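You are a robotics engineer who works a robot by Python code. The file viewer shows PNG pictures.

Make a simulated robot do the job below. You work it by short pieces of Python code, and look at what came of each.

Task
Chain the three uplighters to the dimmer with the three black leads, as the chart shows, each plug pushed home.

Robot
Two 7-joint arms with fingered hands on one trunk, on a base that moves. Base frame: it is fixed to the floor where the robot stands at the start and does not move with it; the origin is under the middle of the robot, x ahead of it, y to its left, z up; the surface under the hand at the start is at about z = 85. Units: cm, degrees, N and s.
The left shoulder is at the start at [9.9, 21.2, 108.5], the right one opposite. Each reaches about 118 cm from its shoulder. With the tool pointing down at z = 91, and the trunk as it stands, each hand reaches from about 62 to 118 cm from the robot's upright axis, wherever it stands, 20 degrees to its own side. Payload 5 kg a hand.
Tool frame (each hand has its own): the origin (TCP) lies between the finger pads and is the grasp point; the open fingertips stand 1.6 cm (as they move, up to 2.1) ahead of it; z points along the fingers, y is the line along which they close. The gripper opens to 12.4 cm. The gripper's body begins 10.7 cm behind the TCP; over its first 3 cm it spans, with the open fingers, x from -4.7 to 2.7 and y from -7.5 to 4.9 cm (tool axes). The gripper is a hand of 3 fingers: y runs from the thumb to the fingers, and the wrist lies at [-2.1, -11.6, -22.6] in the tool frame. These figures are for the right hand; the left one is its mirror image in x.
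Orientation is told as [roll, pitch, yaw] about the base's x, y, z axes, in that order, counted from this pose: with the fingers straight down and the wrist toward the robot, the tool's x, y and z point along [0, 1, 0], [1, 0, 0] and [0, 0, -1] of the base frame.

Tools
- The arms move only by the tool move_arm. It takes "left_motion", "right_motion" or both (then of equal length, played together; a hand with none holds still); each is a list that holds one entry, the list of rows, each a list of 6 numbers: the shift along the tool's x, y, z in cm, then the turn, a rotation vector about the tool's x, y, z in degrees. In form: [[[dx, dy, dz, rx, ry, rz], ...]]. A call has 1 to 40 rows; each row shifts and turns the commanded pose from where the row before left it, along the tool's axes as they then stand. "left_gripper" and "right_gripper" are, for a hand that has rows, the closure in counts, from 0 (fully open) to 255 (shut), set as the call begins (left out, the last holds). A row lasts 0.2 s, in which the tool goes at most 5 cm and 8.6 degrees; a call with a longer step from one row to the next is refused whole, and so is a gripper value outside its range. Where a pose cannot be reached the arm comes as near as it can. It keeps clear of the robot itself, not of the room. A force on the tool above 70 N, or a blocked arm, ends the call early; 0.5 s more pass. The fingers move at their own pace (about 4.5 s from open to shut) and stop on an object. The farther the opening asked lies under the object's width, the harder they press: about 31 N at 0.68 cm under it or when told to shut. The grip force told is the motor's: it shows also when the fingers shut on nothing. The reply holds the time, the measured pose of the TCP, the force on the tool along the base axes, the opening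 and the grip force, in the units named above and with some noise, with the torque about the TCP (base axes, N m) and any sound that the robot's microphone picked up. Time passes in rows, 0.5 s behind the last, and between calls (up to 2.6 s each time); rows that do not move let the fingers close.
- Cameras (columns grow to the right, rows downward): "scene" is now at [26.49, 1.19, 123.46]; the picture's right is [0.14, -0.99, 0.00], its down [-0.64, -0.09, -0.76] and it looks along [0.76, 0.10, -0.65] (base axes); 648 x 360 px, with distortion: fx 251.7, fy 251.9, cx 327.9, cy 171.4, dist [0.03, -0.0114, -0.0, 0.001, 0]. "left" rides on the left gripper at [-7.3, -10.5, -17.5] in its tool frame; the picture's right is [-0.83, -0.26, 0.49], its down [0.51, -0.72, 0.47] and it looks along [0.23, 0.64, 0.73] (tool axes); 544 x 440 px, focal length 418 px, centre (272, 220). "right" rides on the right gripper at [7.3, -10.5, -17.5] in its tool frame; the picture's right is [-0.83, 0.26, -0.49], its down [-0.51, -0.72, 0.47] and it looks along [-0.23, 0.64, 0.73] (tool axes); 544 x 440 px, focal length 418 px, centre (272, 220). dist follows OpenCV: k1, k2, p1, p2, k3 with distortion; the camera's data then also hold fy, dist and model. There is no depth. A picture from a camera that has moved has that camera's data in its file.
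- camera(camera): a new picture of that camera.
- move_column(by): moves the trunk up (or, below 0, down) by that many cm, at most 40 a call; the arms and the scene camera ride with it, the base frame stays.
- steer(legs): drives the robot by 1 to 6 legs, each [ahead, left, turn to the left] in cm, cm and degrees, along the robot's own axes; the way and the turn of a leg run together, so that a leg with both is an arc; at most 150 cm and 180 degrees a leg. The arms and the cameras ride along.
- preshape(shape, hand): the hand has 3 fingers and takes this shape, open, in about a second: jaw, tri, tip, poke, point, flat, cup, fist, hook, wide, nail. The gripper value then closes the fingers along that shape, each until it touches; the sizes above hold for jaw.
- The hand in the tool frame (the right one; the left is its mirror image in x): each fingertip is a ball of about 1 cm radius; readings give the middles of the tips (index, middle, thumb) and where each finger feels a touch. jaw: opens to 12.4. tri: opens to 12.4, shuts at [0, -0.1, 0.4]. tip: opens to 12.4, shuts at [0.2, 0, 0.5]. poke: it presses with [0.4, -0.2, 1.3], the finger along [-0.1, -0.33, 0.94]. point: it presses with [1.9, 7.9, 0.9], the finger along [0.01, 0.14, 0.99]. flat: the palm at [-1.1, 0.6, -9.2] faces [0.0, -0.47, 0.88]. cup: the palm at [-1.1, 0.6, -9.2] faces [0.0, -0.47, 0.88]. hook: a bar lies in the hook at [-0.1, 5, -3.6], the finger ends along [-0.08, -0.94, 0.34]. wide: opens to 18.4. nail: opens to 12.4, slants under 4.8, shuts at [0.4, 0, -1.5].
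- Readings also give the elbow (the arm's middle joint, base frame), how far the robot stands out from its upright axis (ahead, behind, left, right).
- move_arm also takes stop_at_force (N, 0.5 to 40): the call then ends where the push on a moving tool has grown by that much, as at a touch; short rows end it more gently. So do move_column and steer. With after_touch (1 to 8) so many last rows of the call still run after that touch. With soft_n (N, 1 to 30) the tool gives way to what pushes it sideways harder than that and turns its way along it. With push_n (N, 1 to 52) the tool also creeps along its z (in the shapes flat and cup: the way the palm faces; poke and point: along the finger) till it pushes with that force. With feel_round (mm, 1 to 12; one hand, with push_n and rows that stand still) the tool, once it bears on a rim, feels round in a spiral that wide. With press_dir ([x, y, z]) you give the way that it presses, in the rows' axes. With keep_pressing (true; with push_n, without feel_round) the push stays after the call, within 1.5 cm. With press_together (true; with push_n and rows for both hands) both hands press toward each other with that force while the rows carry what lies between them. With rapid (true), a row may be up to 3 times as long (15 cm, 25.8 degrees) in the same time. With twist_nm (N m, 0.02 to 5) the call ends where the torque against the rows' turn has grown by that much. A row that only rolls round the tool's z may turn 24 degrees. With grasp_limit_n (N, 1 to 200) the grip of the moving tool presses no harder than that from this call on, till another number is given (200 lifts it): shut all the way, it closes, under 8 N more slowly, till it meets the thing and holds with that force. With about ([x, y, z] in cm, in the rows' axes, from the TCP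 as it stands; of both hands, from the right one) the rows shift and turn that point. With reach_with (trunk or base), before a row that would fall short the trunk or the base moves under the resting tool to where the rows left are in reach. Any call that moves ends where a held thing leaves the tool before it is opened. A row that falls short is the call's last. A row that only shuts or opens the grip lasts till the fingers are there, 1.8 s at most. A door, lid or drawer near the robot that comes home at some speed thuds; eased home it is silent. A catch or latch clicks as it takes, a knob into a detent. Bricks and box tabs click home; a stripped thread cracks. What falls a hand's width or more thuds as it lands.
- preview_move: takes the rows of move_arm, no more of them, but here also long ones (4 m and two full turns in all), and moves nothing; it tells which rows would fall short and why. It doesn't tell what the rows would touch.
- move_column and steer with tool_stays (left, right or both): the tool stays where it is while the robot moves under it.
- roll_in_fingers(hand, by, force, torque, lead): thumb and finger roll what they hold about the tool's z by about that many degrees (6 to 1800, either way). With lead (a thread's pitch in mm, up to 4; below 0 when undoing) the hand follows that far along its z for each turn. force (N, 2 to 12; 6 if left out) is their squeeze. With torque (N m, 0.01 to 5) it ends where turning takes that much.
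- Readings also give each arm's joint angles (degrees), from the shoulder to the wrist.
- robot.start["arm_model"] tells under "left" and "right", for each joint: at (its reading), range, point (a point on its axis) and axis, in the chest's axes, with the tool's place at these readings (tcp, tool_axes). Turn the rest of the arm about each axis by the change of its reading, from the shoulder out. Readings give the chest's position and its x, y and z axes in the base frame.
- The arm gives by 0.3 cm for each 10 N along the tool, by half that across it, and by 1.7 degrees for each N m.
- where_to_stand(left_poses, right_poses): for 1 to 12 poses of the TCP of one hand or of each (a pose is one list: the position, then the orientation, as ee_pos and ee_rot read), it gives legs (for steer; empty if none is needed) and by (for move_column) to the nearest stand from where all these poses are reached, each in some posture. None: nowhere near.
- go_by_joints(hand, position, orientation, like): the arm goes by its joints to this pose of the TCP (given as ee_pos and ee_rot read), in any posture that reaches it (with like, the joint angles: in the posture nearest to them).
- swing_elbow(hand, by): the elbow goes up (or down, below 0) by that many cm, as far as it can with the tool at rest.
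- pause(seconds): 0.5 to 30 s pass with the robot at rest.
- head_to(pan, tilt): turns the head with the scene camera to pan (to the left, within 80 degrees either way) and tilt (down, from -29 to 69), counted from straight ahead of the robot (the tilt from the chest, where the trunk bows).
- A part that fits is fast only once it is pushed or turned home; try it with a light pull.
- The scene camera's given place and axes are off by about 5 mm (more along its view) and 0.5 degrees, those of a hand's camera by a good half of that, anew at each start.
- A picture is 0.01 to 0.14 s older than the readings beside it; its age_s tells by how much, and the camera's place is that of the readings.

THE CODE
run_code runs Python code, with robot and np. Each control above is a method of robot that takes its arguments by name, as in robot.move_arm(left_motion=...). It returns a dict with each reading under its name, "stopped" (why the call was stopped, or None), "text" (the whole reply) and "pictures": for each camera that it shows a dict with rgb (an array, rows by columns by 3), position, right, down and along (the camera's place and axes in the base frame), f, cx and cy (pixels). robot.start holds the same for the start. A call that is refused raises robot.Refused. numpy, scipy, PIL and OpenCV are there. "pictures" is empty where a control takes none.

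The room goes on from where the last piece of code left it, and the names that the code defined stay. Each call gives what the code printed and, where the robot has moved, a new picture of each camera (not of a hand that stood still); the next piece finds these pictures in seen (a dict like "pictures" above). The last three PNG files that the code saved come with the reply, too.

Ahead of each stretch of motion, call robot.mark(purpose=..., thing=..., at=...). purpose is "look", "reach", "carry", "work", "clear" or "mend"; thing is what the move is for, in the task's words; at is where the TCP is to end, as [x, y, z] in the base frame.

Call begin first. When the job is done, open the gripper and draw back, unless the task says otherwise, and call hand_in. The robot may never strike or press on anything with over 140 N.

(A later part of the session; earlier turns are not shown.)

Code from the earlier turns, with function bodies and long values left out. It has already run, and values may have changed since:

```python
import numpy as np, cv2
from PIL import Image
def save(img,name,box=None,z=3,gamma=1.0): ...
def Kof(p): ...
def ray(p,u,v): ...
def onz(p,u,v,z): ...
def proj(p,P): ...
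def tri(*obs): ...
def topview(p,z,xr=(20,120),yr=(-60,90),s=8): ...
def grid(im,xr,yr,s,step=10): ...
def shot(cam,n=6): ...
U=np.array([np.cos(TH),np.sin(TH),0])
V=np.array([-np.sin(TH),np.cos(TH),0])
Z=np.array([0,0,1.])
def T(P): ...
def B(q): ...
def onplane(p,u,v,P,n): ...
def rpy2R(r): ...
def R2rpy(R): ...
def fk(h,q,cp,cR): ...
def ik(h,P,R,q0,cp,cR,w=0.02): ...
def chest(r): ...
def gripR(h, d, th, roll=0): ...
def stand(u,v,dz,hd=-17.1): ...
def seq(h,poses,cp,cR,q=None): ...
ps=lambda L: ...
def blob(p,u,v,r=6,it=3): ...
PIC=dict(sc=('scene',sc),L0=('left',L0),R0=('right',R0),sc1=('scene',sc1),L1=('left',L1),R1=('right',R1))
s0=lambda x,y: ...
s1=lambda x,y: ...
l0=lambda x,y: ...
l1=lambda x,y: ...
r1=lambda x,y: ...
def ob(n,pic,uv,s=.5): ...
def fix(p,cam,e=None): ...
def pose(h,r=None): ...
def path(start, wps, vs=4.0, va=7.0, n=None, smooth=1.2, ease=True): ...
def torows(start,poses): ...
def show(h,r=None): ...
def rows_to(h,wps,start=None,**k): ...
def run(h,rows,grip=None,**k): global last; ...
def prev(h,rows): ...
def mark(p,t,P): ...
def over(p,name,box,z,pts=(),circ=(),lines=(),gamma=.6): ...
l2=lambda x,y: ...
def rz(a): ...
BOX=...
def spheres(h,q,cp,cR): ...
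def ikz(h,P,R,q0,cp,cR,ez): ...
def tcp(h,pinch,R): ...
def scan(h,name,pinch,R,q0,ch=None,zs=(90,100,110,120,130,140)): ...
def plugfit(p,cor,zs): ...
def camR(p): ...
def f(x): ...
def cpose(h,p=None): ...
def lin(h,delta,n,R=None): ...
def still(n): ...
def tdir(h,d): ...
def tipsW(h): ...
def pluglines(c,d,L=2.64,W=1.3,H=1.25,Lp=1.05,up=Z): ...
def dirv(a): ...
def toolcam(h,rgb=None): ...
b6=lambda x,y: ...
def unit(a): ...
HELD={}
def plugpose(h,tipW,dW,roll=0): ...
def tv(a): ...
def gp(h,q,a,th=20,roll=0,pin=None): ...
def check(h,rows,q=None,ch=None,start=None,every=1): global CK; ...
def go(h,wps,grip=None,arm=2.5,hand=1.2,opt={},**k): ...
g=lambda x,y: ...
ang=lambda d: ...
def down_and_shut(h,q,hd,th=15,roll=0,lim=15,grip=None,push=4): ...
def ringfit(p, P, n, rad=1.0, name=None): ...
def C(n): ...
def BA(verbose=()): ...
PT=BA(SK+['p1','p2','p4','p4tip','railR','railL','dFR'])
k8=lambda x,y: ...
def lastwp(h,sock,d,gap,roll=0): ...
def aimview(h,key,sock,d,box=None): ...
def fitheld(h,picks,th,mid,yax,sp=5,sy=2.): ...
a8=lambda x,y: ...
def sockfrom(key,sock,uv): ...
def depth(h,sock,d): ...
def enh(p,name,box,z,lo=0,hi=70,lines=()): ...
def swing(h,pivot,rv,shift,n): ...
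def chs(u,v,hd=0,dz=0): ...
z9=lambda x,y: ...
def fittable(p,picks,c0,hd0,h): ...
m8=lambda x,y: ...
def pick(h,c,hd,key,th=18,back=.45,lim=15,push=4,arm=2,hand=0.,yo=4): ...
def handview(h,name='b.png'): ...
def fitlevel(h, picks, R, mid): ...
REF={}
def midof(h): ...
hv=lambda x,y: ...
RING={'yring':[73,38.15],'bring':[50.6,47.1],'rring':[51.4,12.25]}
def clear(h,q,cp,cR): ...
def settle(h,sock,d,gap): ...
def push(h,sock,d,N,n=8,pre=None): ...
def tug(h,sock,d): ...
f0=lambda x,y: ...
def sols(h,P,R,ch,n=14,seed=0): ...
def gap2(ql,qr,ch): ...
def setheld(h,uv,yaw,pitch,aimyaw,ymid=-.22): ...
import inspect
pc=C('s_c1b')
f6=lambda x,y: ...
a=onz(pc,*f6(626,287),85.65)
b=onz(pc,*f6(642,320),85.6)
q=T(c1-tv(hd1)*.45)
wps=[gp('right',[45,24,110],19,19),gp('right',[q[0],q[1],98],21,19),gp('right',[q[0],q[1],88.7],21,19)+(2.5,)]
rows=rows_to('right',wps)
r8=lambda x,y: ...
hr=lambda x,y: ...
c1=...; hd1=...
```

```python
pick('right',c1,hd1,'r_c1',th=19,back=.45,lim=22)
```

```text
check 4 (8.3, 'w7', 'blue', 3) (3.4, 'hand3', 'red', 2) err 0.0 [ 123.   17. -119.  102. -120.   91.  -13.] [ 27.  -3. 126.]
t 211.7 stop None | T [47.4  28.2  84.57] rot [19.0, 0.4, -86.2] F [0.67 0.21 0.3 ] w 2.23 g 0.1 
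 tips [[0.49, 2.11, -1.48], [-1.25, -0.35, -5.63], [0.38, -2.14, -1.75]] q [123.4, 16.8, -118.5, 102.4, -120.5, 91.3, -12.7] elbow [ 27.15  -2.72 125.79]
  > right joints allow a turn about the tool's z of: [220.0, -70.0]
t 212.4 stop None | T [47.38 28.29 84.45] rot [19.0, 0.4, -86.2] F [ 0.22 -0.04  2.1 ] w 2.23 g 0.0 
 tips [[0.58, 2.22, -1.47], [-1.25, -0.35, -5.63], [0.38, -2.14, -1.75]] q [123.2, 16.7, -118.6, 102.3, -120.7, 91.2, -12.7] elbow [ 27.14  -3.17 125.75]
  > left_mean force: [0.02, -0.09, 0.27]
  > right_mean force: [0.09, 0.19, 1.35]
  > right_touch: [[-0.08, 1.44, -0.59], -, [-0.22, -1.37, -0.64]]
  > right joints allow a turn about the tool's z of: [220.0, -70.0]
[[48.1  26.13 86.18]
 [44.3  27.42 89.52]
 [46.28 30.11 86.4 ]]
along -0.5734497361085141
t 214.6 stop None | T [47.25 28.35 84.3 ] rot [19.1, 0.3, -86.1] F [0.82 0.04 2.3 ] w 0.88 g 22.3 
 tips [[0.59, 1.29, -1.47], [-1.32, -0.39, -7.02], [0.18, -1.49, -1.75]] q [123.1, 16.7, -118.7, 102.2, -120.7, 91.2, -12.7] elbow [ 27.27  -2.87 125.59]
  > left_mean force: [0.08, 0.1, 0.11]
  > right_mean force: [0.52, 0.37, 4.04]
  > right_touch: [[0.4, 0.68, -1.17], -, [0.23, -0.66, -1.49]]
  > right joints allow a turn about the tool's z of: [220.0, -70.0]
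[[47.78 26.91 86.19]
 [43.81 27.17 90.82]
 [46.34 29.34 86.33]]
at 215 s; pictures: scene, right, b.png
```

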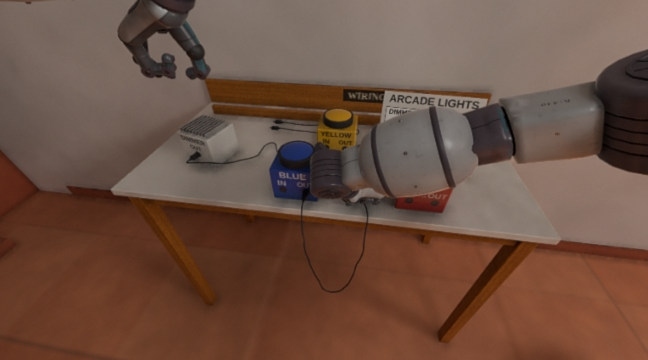

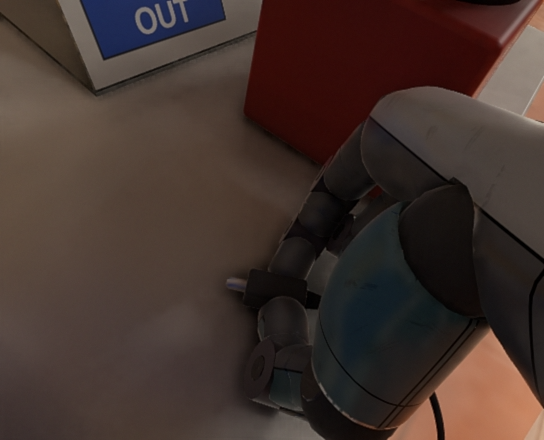

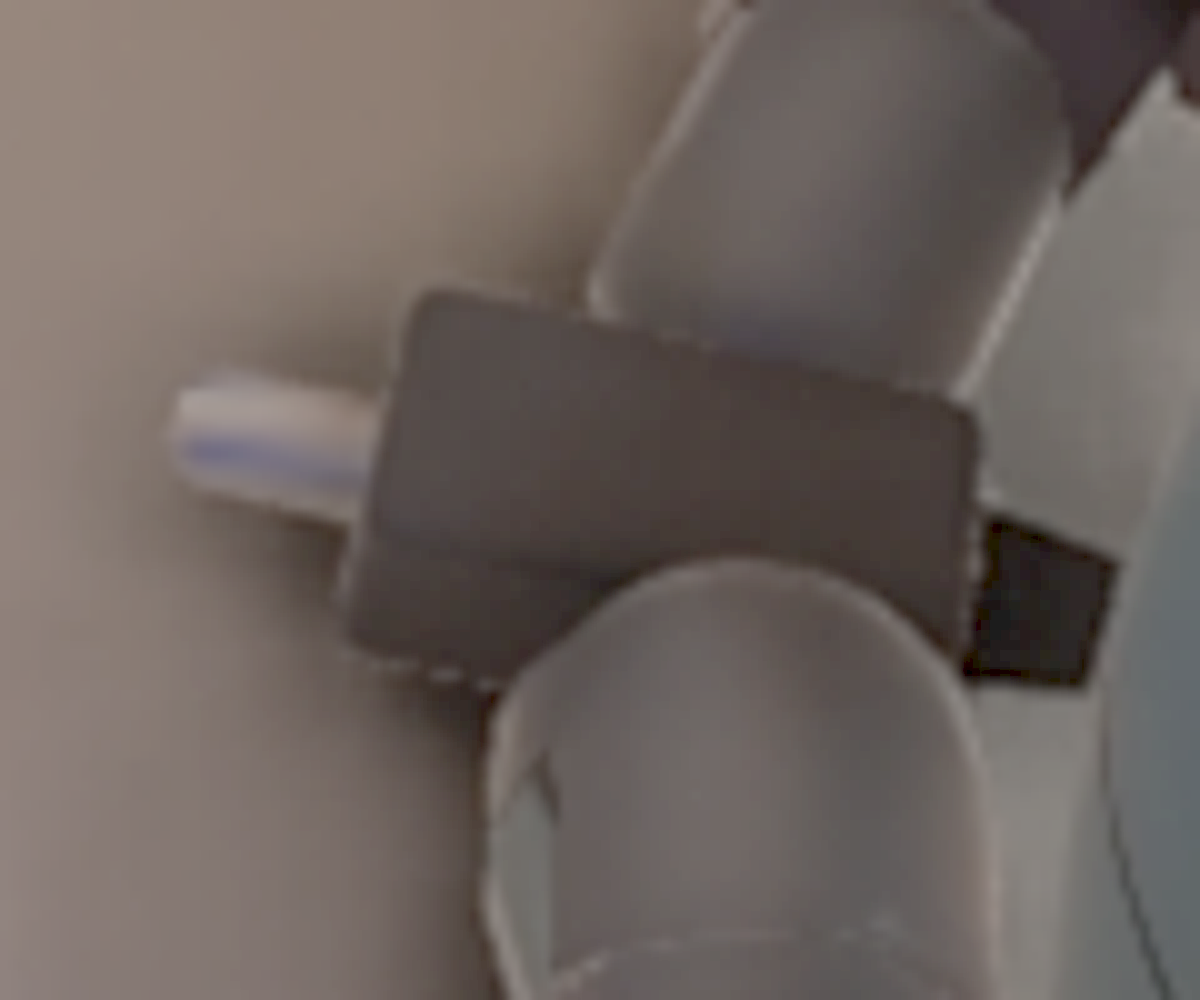

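```python
fitlevel('right',{'tip':hr(172,425),(1,1,1):hr(422,284),(-1,1,1):hr(978,405),(1,-1,-1):hr(338,642),(1,-1,1):hr(362,530)},cpose('right')[1],midof('right'))
print(HELD['left'],REF['left'])
sk=PT['Rin'];print(T(sk))
P,R=pose('right')
Pe,Re=lastwp('right',sk,U,1.6)
print(T(Pe),T(Re[:,0]),T(Re[:,1]))
wps=[(P+Z*2-U*.3,R,1.2),(P+Z*4.5-U*5,R,2.5),lastwp('right',sk+V*7+Z*1,U,6)+(3,),lastwp('right',sk,U,4.5)+(3,),(Pe,Re,1.5)]
rows=rows_to('right',wps);check('right',rows);print(robot.preview_move(right_motion=[rows])['text'])
```

```text
centre-mid [ 0.48 -0.04 -0.06] ang [-3.4   8.82] d [ 0.93 -0.15  0.32] tip [ 2.99 -0.5  -0.65] z 85.89030946597714 [ 0.1 -0.2 -1.2  1.1 -0.3  0.3 -0.3 -0.9  1.7 -0.5 -0.7 -0.6]
{'tip': array([-2.96, -0.42, -0.26]), 'd': array([-0.95, -0.1 ,  0.3 ]), 'u': array([-0.33,  0.06, -0.94]), 'y': array([-0.11,  0.99,  0.1 ]), 'mid': array([-0.47, -0.21, -1.6 ]), 'th': np.float64(18.90392627876215)} {'tip': array([-2.95, -0.62, -0.38]), 'd': array([-0.94, -0.14,  0.32]), 'u': array([-0.33,  0.06, -0.94]), 'y': array([-0.11,  0.99,  0.1 ]), 'mid': array([-0.47, -0.21, -1.6 ]), 'th': np.float64(18.90392627876215)}
[45.48 15.56 88.95]
[41.23 15.47 87.36] [ 0.93 -0.14  0.33] [-0.15 -0.99  0.  ]
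check 15 (8.4, 'w7', 'blue', 0) (3.3, 'hand5', 'red', 14) err 0.01 [ 124.   27. -116.  109. -108.  104.    9.] [ 24. -11. 126.]
every row is in reach
right fingertips at the last pose, as now bent (base frame): [[43.5, 1.4, 89.0], [41.0, 4.5, 93.6], [44.3, 4.1, 89.1]]
at 215 s; pictures: scene
```

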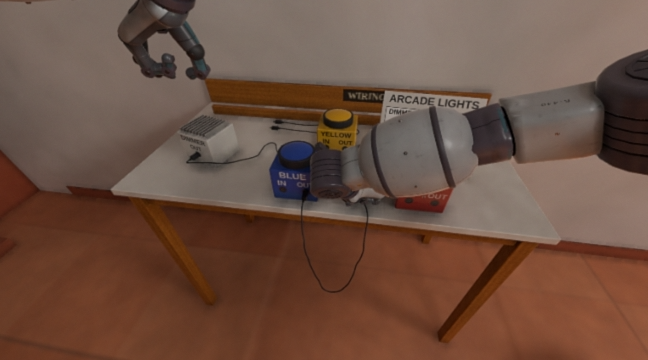

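```python
setheld('right',hr(172,425),-8.8,19,-6.5,ymid=-.08)
Pe,Re=lastwp('right',sk,U,1.6)
wps=[(P+Z*2-U*.3,R,1.2),(P+Z*4.5-U*5,R,2.5),lastwp('right',sk+V*7+Z*1,U,5.5)+(3,),lastwp('right',sk,U,4.2)+(3,),(Pe,Re,1.5)]
mark('carry','second black lead',lastwp('right',sk,U,0)[0])
go('right',wps)
aimview('right','r_rin',sk,U)
handview('right','c.png');
```

```text
tip [ 2.99 -0.5  -0.65] [ 2.99 -0.45 -0.64]
check 15 (8.4, 'w7', 'blue', 0) (3.5, 'hand0', 'red', 14) err 0.01 [ 124.   27. -117.  110. -109.  103.    7.] [ 24. -11. 126.]
t 217.9 stop None | T [41.2  15.32 87.36] rot [18.9, -0.2, -114.0] F [ 1.5   0.57 -0.2 ] w 0.94 g 9.7 
 tips [[0.59, 1.29, -1.47], [-1.27, -0.33, -7.09], [0.45, -1.63, -1.72]] q [126.8, 26.1, -119.7, 110.1, -107.1, 101.3, 7.8] elbow [ 24.6  -10.76 127.83]
  > right_touch: [[0.54, 0.55, -1.44], -, [0.4, -0.81, -1.71]]
  > right joints allow a turn about the tool's z of: [190.0, -90.0]
tip-socket (along,left,up): cam [-1.54 -0.33  0.23] read [-1.63 -0.11 -0.01] dir [ 1.   -0.01 -0.  ]
at 218 s; pictures: scene, right, b.png, a.png, c.png
```

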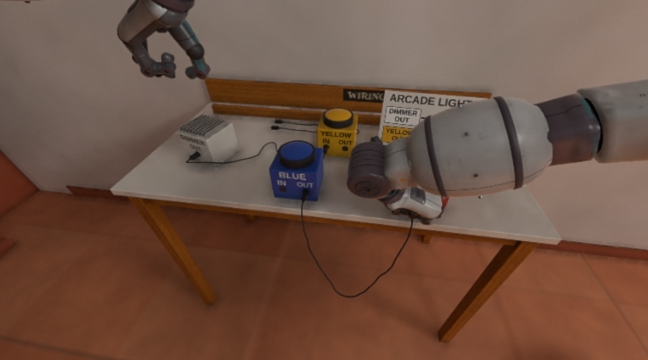

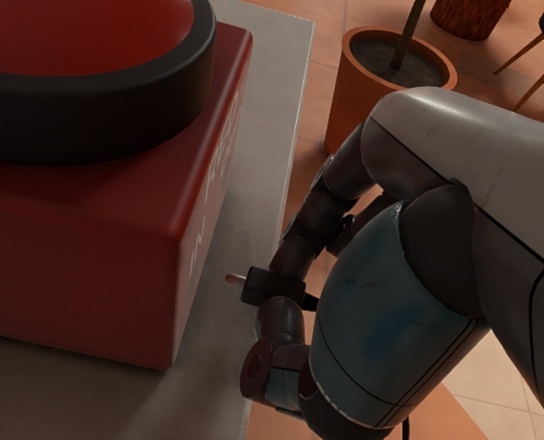

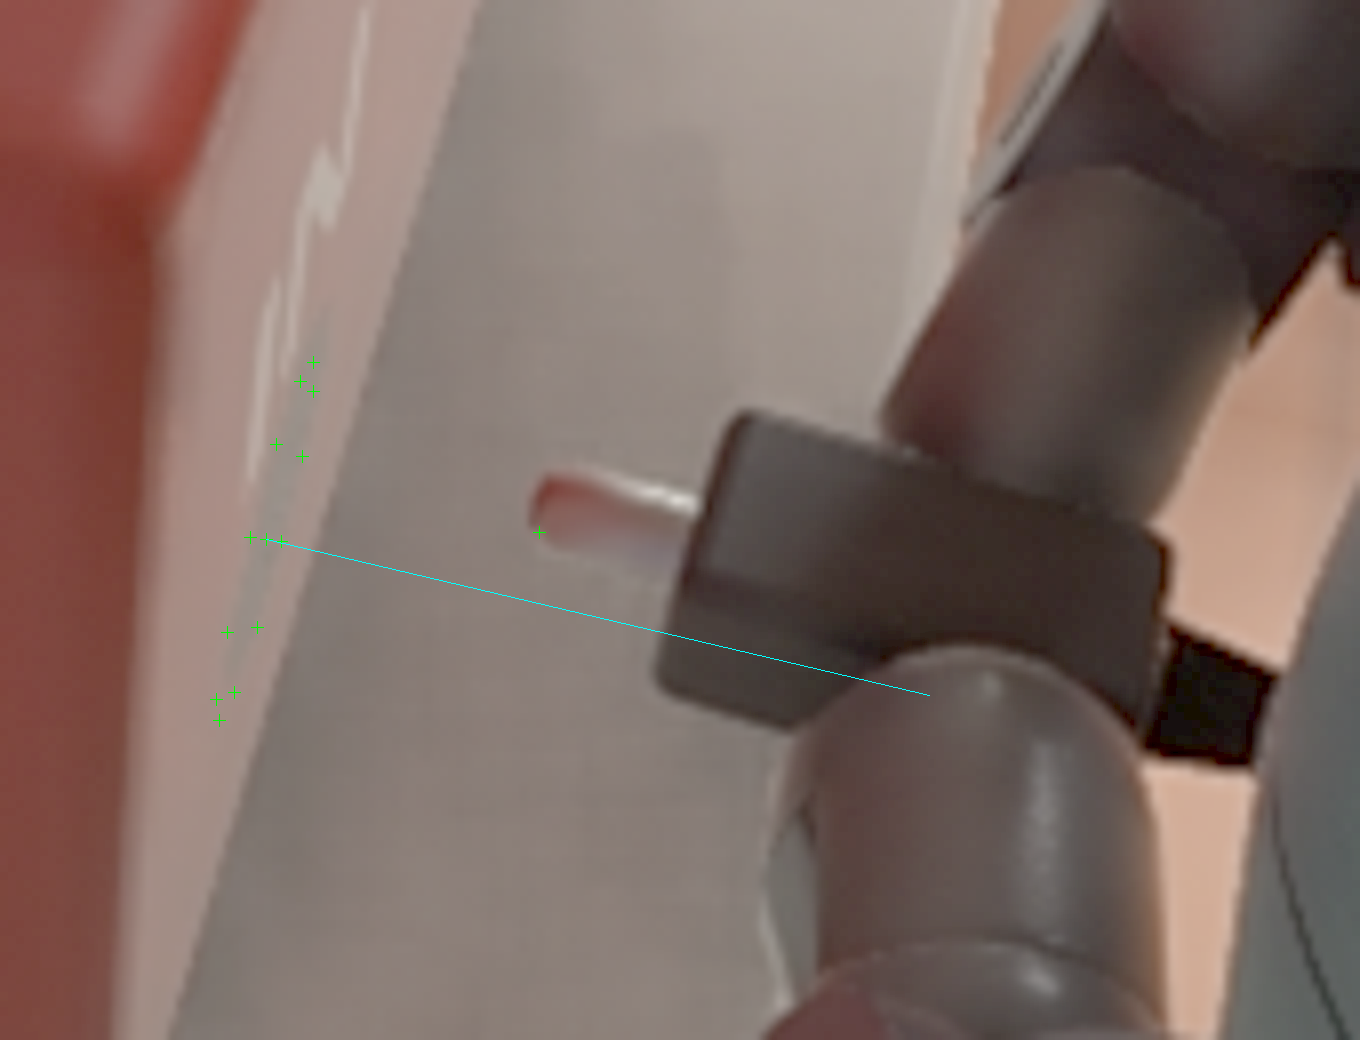

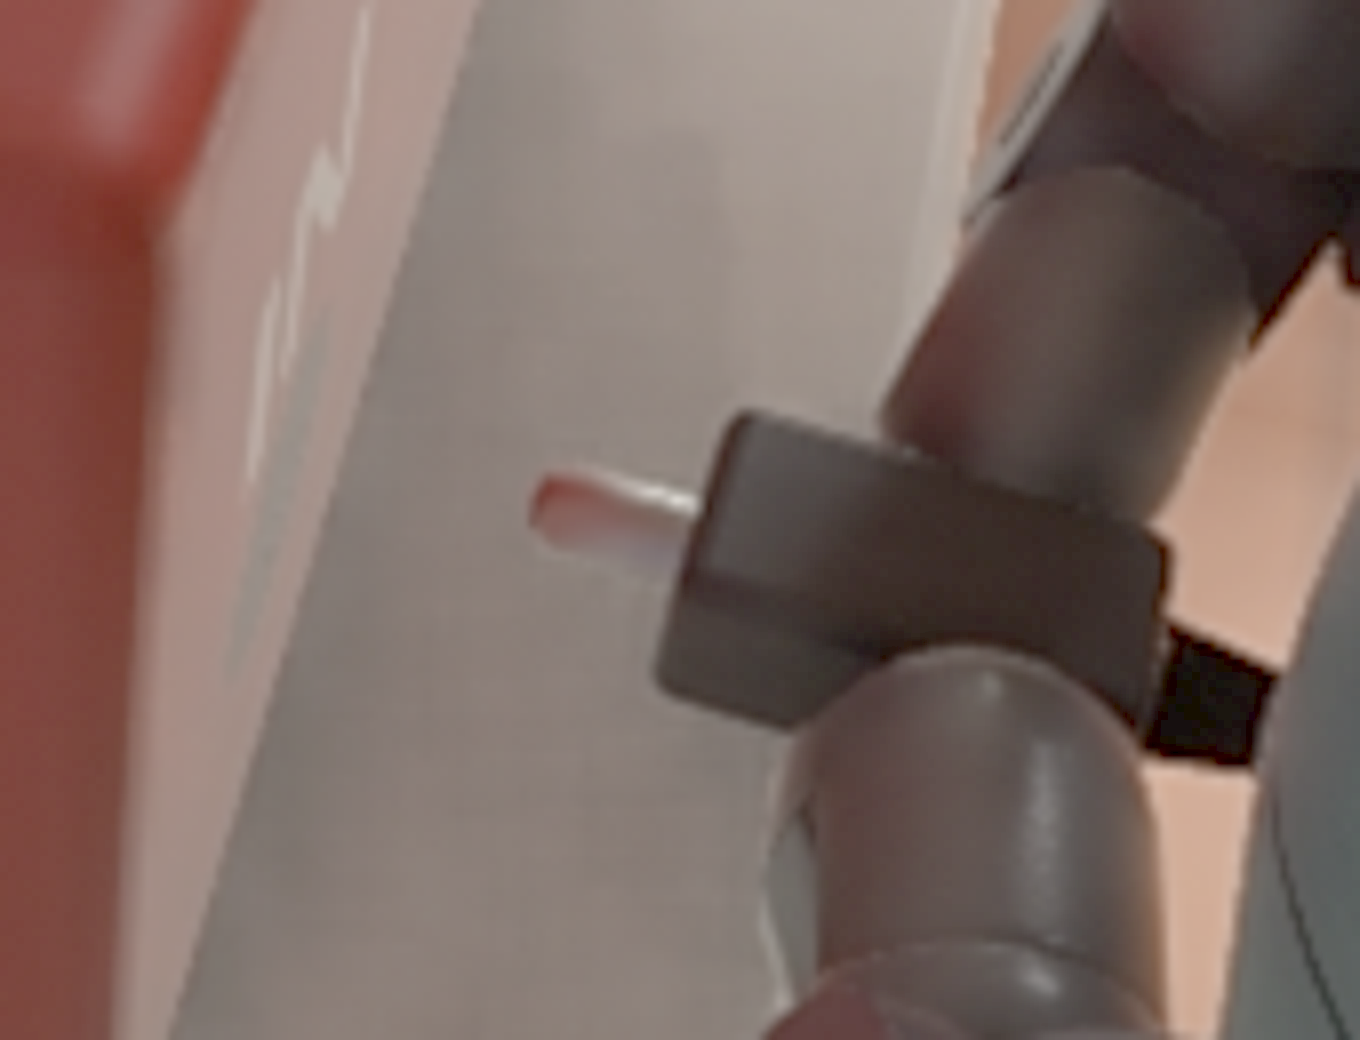

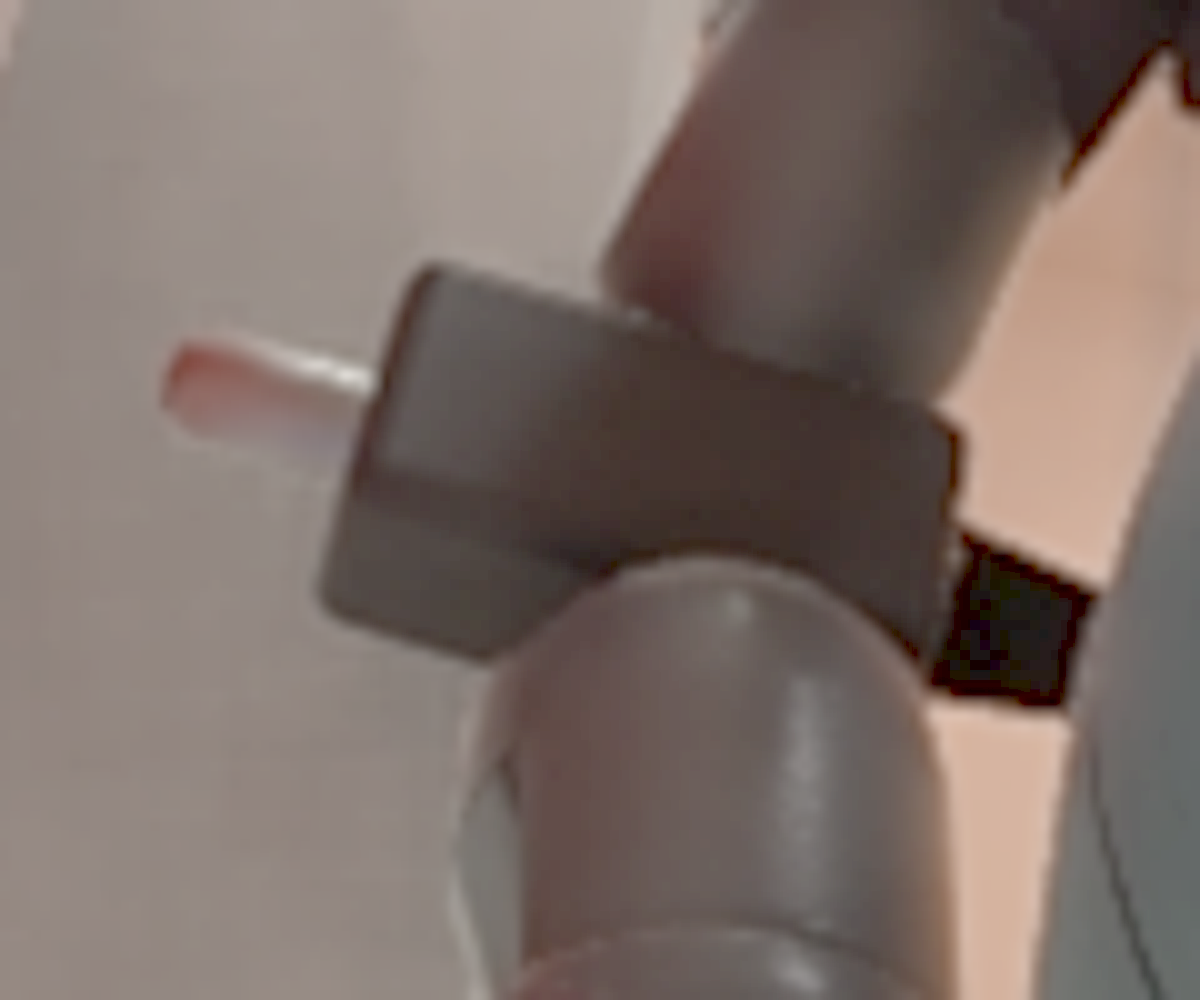

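```python
a8=lambda x,y:np.array([159+x/8,215+y/8])
pc=C('r_rin')
im=pc['rgb'].astype(float);g=im[...,0]-im[...,1]
crop=g[235:320,178:215];crop=np.clip((crop-crop.min())/(np.percentile(crop,70)-crop.min()),0,1)
Image.fromarray((crop*255).astype(np.uint8)).resize((37*14,85*14),Image.BICUBIC).save('a.png')
s2=onz(pc,*a8(276,497),88.95);print(T(s2))
print(T(onz(C('s_c1b'),255+923/6,150+305/6,88.95)),T(onplane(C('s_c1b'),255+923/6,150+305/6,sk,U)),T(onplane(C('s_c1b'),255+168/6,150+238/6,PT['Bin'],U)))
setheld('right',hr(165,378),-3.5,19,-5.5,ymid=-.12)
depth('right',sk,U);depth('right',s2,U)
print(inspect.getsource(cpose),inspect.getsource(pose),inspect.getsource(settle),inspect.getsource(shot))
```

```text
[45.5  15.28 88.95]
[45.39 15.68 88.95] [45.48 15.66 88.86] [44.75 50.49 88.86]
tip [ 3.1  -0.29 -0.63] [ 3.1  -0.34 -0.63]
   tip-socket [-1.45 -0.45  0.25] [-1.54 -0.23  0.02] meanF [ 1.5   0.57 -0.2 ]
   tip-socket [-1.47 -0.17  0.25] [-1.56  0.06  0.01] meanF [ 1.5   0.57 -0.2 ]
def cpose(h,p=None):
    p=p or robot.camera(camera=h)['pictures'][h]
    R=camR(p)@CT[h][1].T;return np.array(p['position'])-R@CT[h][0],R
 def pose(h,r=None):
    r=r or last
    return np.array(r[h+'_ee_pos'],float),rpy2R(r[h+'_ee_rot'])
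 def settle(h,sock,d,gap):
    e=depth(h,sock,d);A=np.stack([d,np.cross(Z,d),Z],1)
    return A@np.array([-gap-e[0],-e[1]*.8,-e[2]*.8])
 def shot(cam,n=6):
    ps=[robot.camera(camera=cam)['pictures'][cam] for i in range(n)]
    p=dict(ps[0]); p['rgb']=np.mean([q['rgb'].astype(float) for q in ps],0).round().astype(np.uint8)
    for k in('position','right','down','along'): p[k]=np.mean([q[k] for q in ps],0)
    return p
at 218 s; pictures: a.png
```

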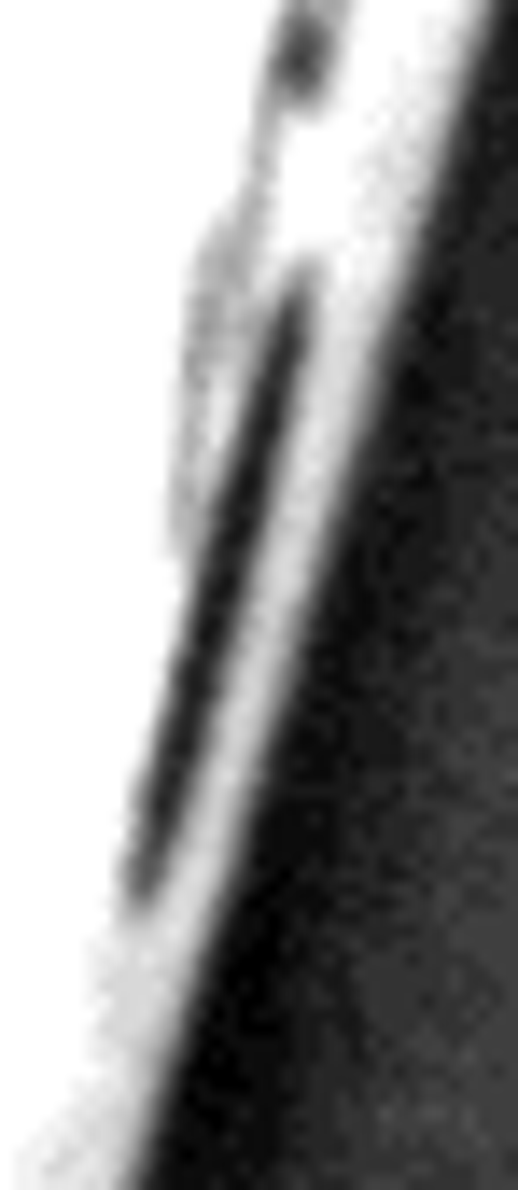

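```python
sk=(sk*.7+s2*.3)
mark('work','second black lead',pose('right')[0]+U*2.5+V*.27-Z*.12)
run('right',lin('right',U*.7+V*.27-Z*.12,1)+lin('right',U*.5,1))
e=push('right',sk,U,7,6)
handview('right');
```

```text
t 218.9 stop None | T [42.35 15.57 87.13] rot [18.9, -0.2, -114.0] F [0.17 0.47 0.  ] w 0.94 g 9.6 
 tips [[0.59, 1.29, -1.47], [-1.27, -0.33, -7.09], [0.45, -1.63, -1.72]] q [126.8, 25.2, -120.2, 108.1, -106.9, 100.3, 6.8] elbow [ 24.47  -9.68 128.49]
  > right_touch: [[0.52, 0.59, -1.45], -, [0.44, -0.82, -1.73]]
  > right joints allow a turn about the tool's z of: [190.0, -90.0]
t 220.6 stop None | T [42.8  15.57 87.3 ] rot [19.1, -0.2, -113.9] F [-6.9  -1.39 -1.8 ] w 0.86 g 22.0 
 tips [[0.8, 1.39, -1.45], [-1.27, -0.33, -7.09], [0.3, -1.46, -1.75]] q [126.8, 25.1, -120.2, 107.6, -107.0, 100.2, 6.4] elbow [ 25.07  -9.69 128.14]
  > left_mean force: [-0.02, -0.22, -0.29]
  > right_mean force: [-3.98, 1.01, -0.33]
  > right_touch: [[0.58, 0.67, -1.21], -, [0.28, -0.71, -1.39]]
  > right joints allow a turn about the tool's z of: [190.0, -90.0]
   tip-socket [0.01 0.05 0.09] [ 0.05  0.12 -0.04] meanF [-4.1  -0.2  -0.33]
   torque [ 0.04 -0.07 -0.02]
at 221 s; pictures: scene, right, b.png
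```

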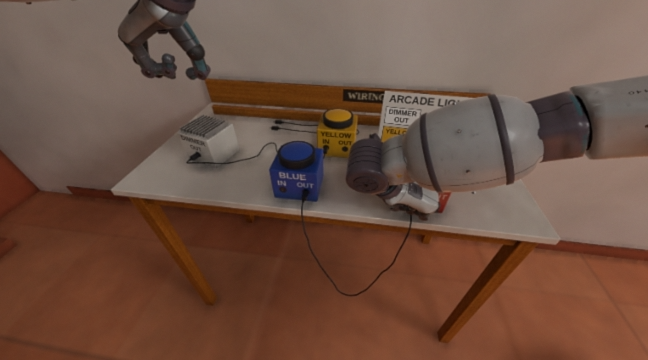

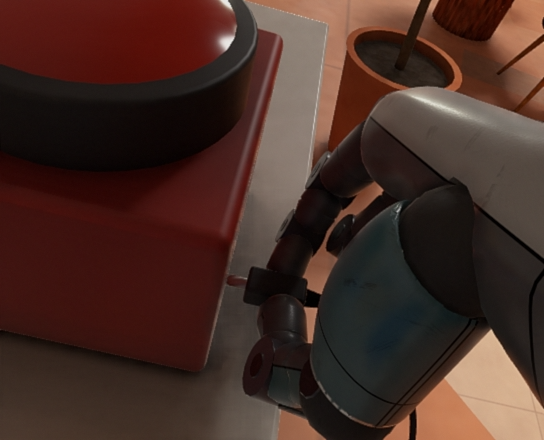

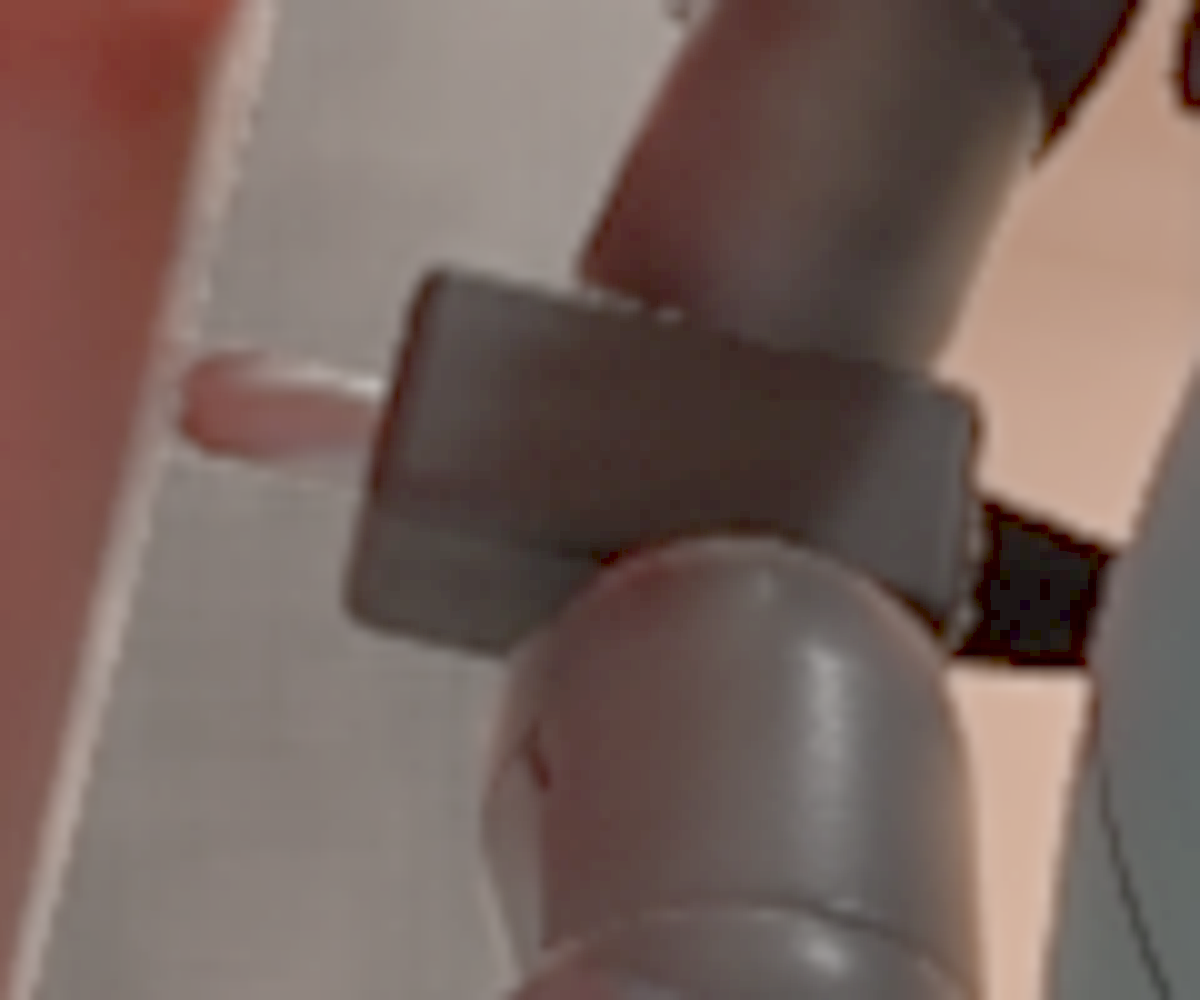

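```python
PIC['r_rin2']=('right',shot('right',16));pc=C('r_rin2')
im=pc['rgb'].astype(float);g=(im[...,0]-im[...,1])/(im.sum(2)+1)
crop=g[235:330,205:250];crop=np.clip((crop-crop.min())/(np.percentile(crop,55)-crop.min()),0,1)
Image.fromarray((crop*255).astype(np.uint8)).resize((45*12,95*12),Image.BICUBIC).save('a.png')
ps=shot('scene',10);over(fix(ps,'scene'),'b.png',(380,175,450,235),14,pts=[sk],gamma=.6)
# strip along the face
from scipy.ndimage import map_coordinates
A_=np.array([233.5,240]);B_=np.array([209.5,338]);t=np.linspace(0,1,400);nn=np.array([98,24])/101
S_=np.stack([np.stack([map_coordinates(im[...,k],((A_+np.outer(t,B_-A_)+nn*o)-.5)[:,::-1].T,order=3) for k in range(3)],-1) for o in np.linspace(-6,6,120)])
Image.fromarray((255*np.clip(S_/S_.max(),0,1)**.8).astype(np.uint8)).resize((1200,480),Image.BICUBIC).save('c.png')
```

```text
at 221 s; pictures: a.png, b.png, c.png
```

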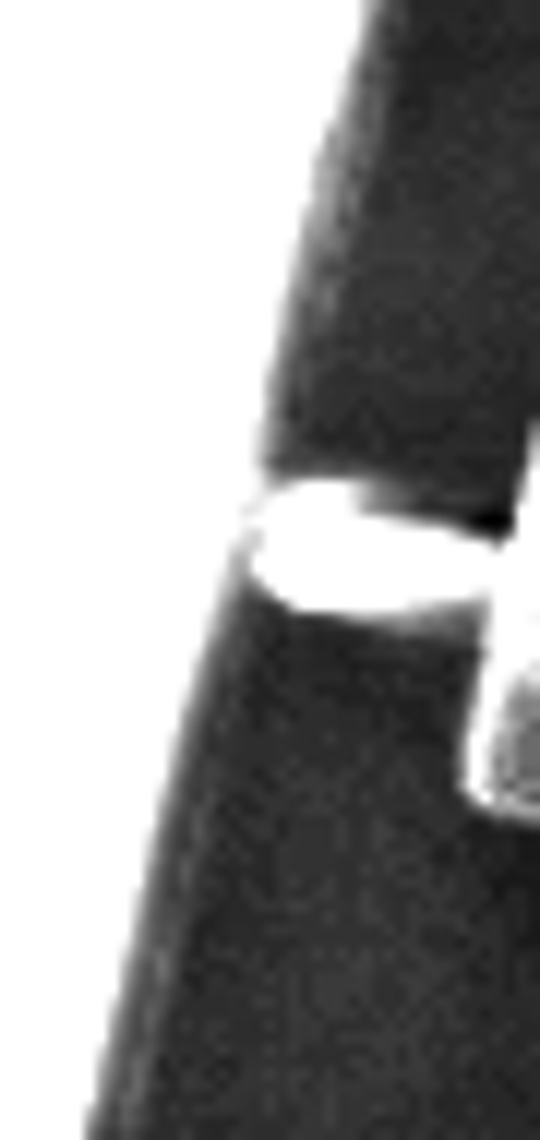

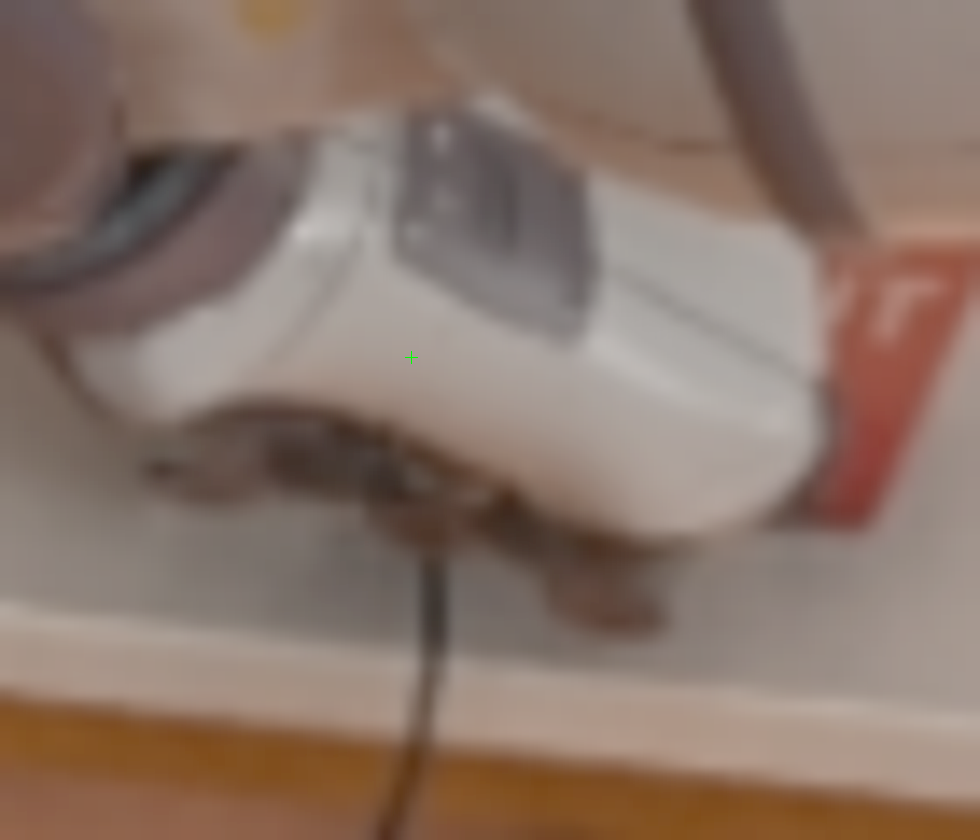

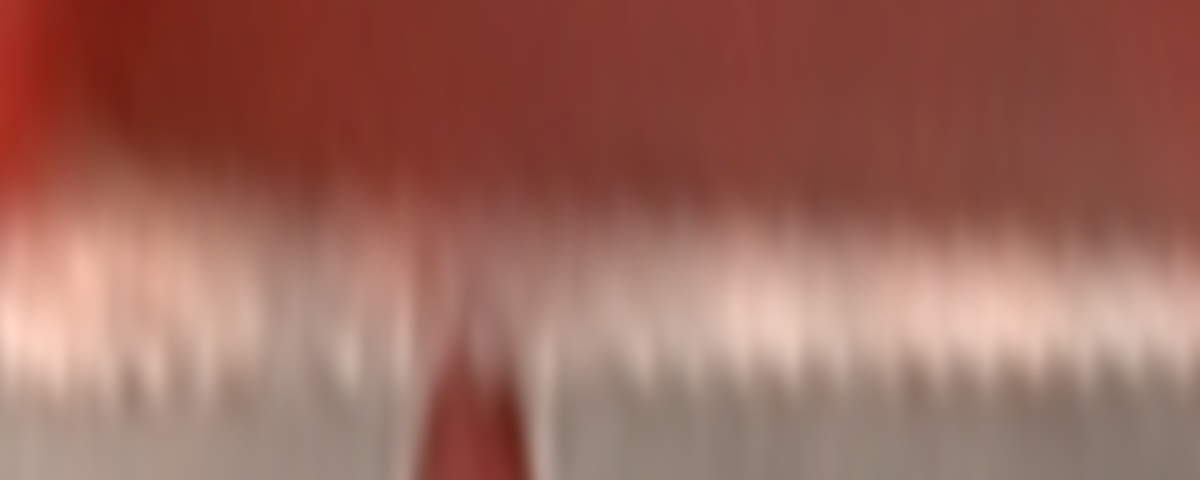

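```python
print(list(PIC.keys()));print({k:(v[0],v[1]) for k,v in BOX.items() if k in('red','blue','yellow')},RING)
def boxlines(n):
    m,hs,Rb=BOX[n];L=[]
    import itertools
    cs={s:B(m+Rb@(hs*np.array(s))) for s in itertools.product((-1,1),repeat=3)}
    for a in cs:
        for b in cs:
            if a<b and sum(x!=y for x,y in zip(a,b))==1:L.append((cs[a],cs[b]))
    return L
over(C('r_rin2'),'a.png',(0,0,340,440),3,lines=boxlines('red'),pts=[sk],gamma=.5)
over(C('r_rin'),'b.png',(0,0,340,440),3,lines=boxlines('red'),pts=[sk],gamma=.5)
kk=[k for k in PIC if PIC[k][0]=='left'][-1];print(kk)
over(C(kk),'c.png',(204,0,544,440),3,lines=boxlines('blue'),pts=[PT['Bout']],gamma=.5)
```

```text
['sc', 'L0', 'R0', 'sc1', 'L1', 'R1', 'sc2', 'L2', 'L3', 'sc3', 'L4', 'sc4', 'L6', 'sc6', 'L7', 'sc7', 'L8', 'sc8', 'L10', 'L11', 'L12', 'L13', 'L14', 'L15', 'L16', 'sc16', 'L17', 'L18', 'L19', 'sc19', 'L20', 'R20', 'sc20', 'L21', 'L22', 'sc23', 'sc24', 'sc25', 'L26', 'sc26', 's_c1b', 'r_c1', 'r_rin', 'r_rin2']
{'yellow': ([73, 38.15, 90.6], [5.9, 6.5, 5.6]), 'blue': ([50.6, 47.1, 90.6], [5.9, 6.5, 5.6]), 'red': ([51.4, 12.25, 90.6], [5.9, 6.5, 5.6])} {'yring': [73, 38.15], 'bring': [50.6, 47.1], 'rring': [51.4, 12.25]}
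L26
at 221 s; pictures: a.png, b.png, c.png
```

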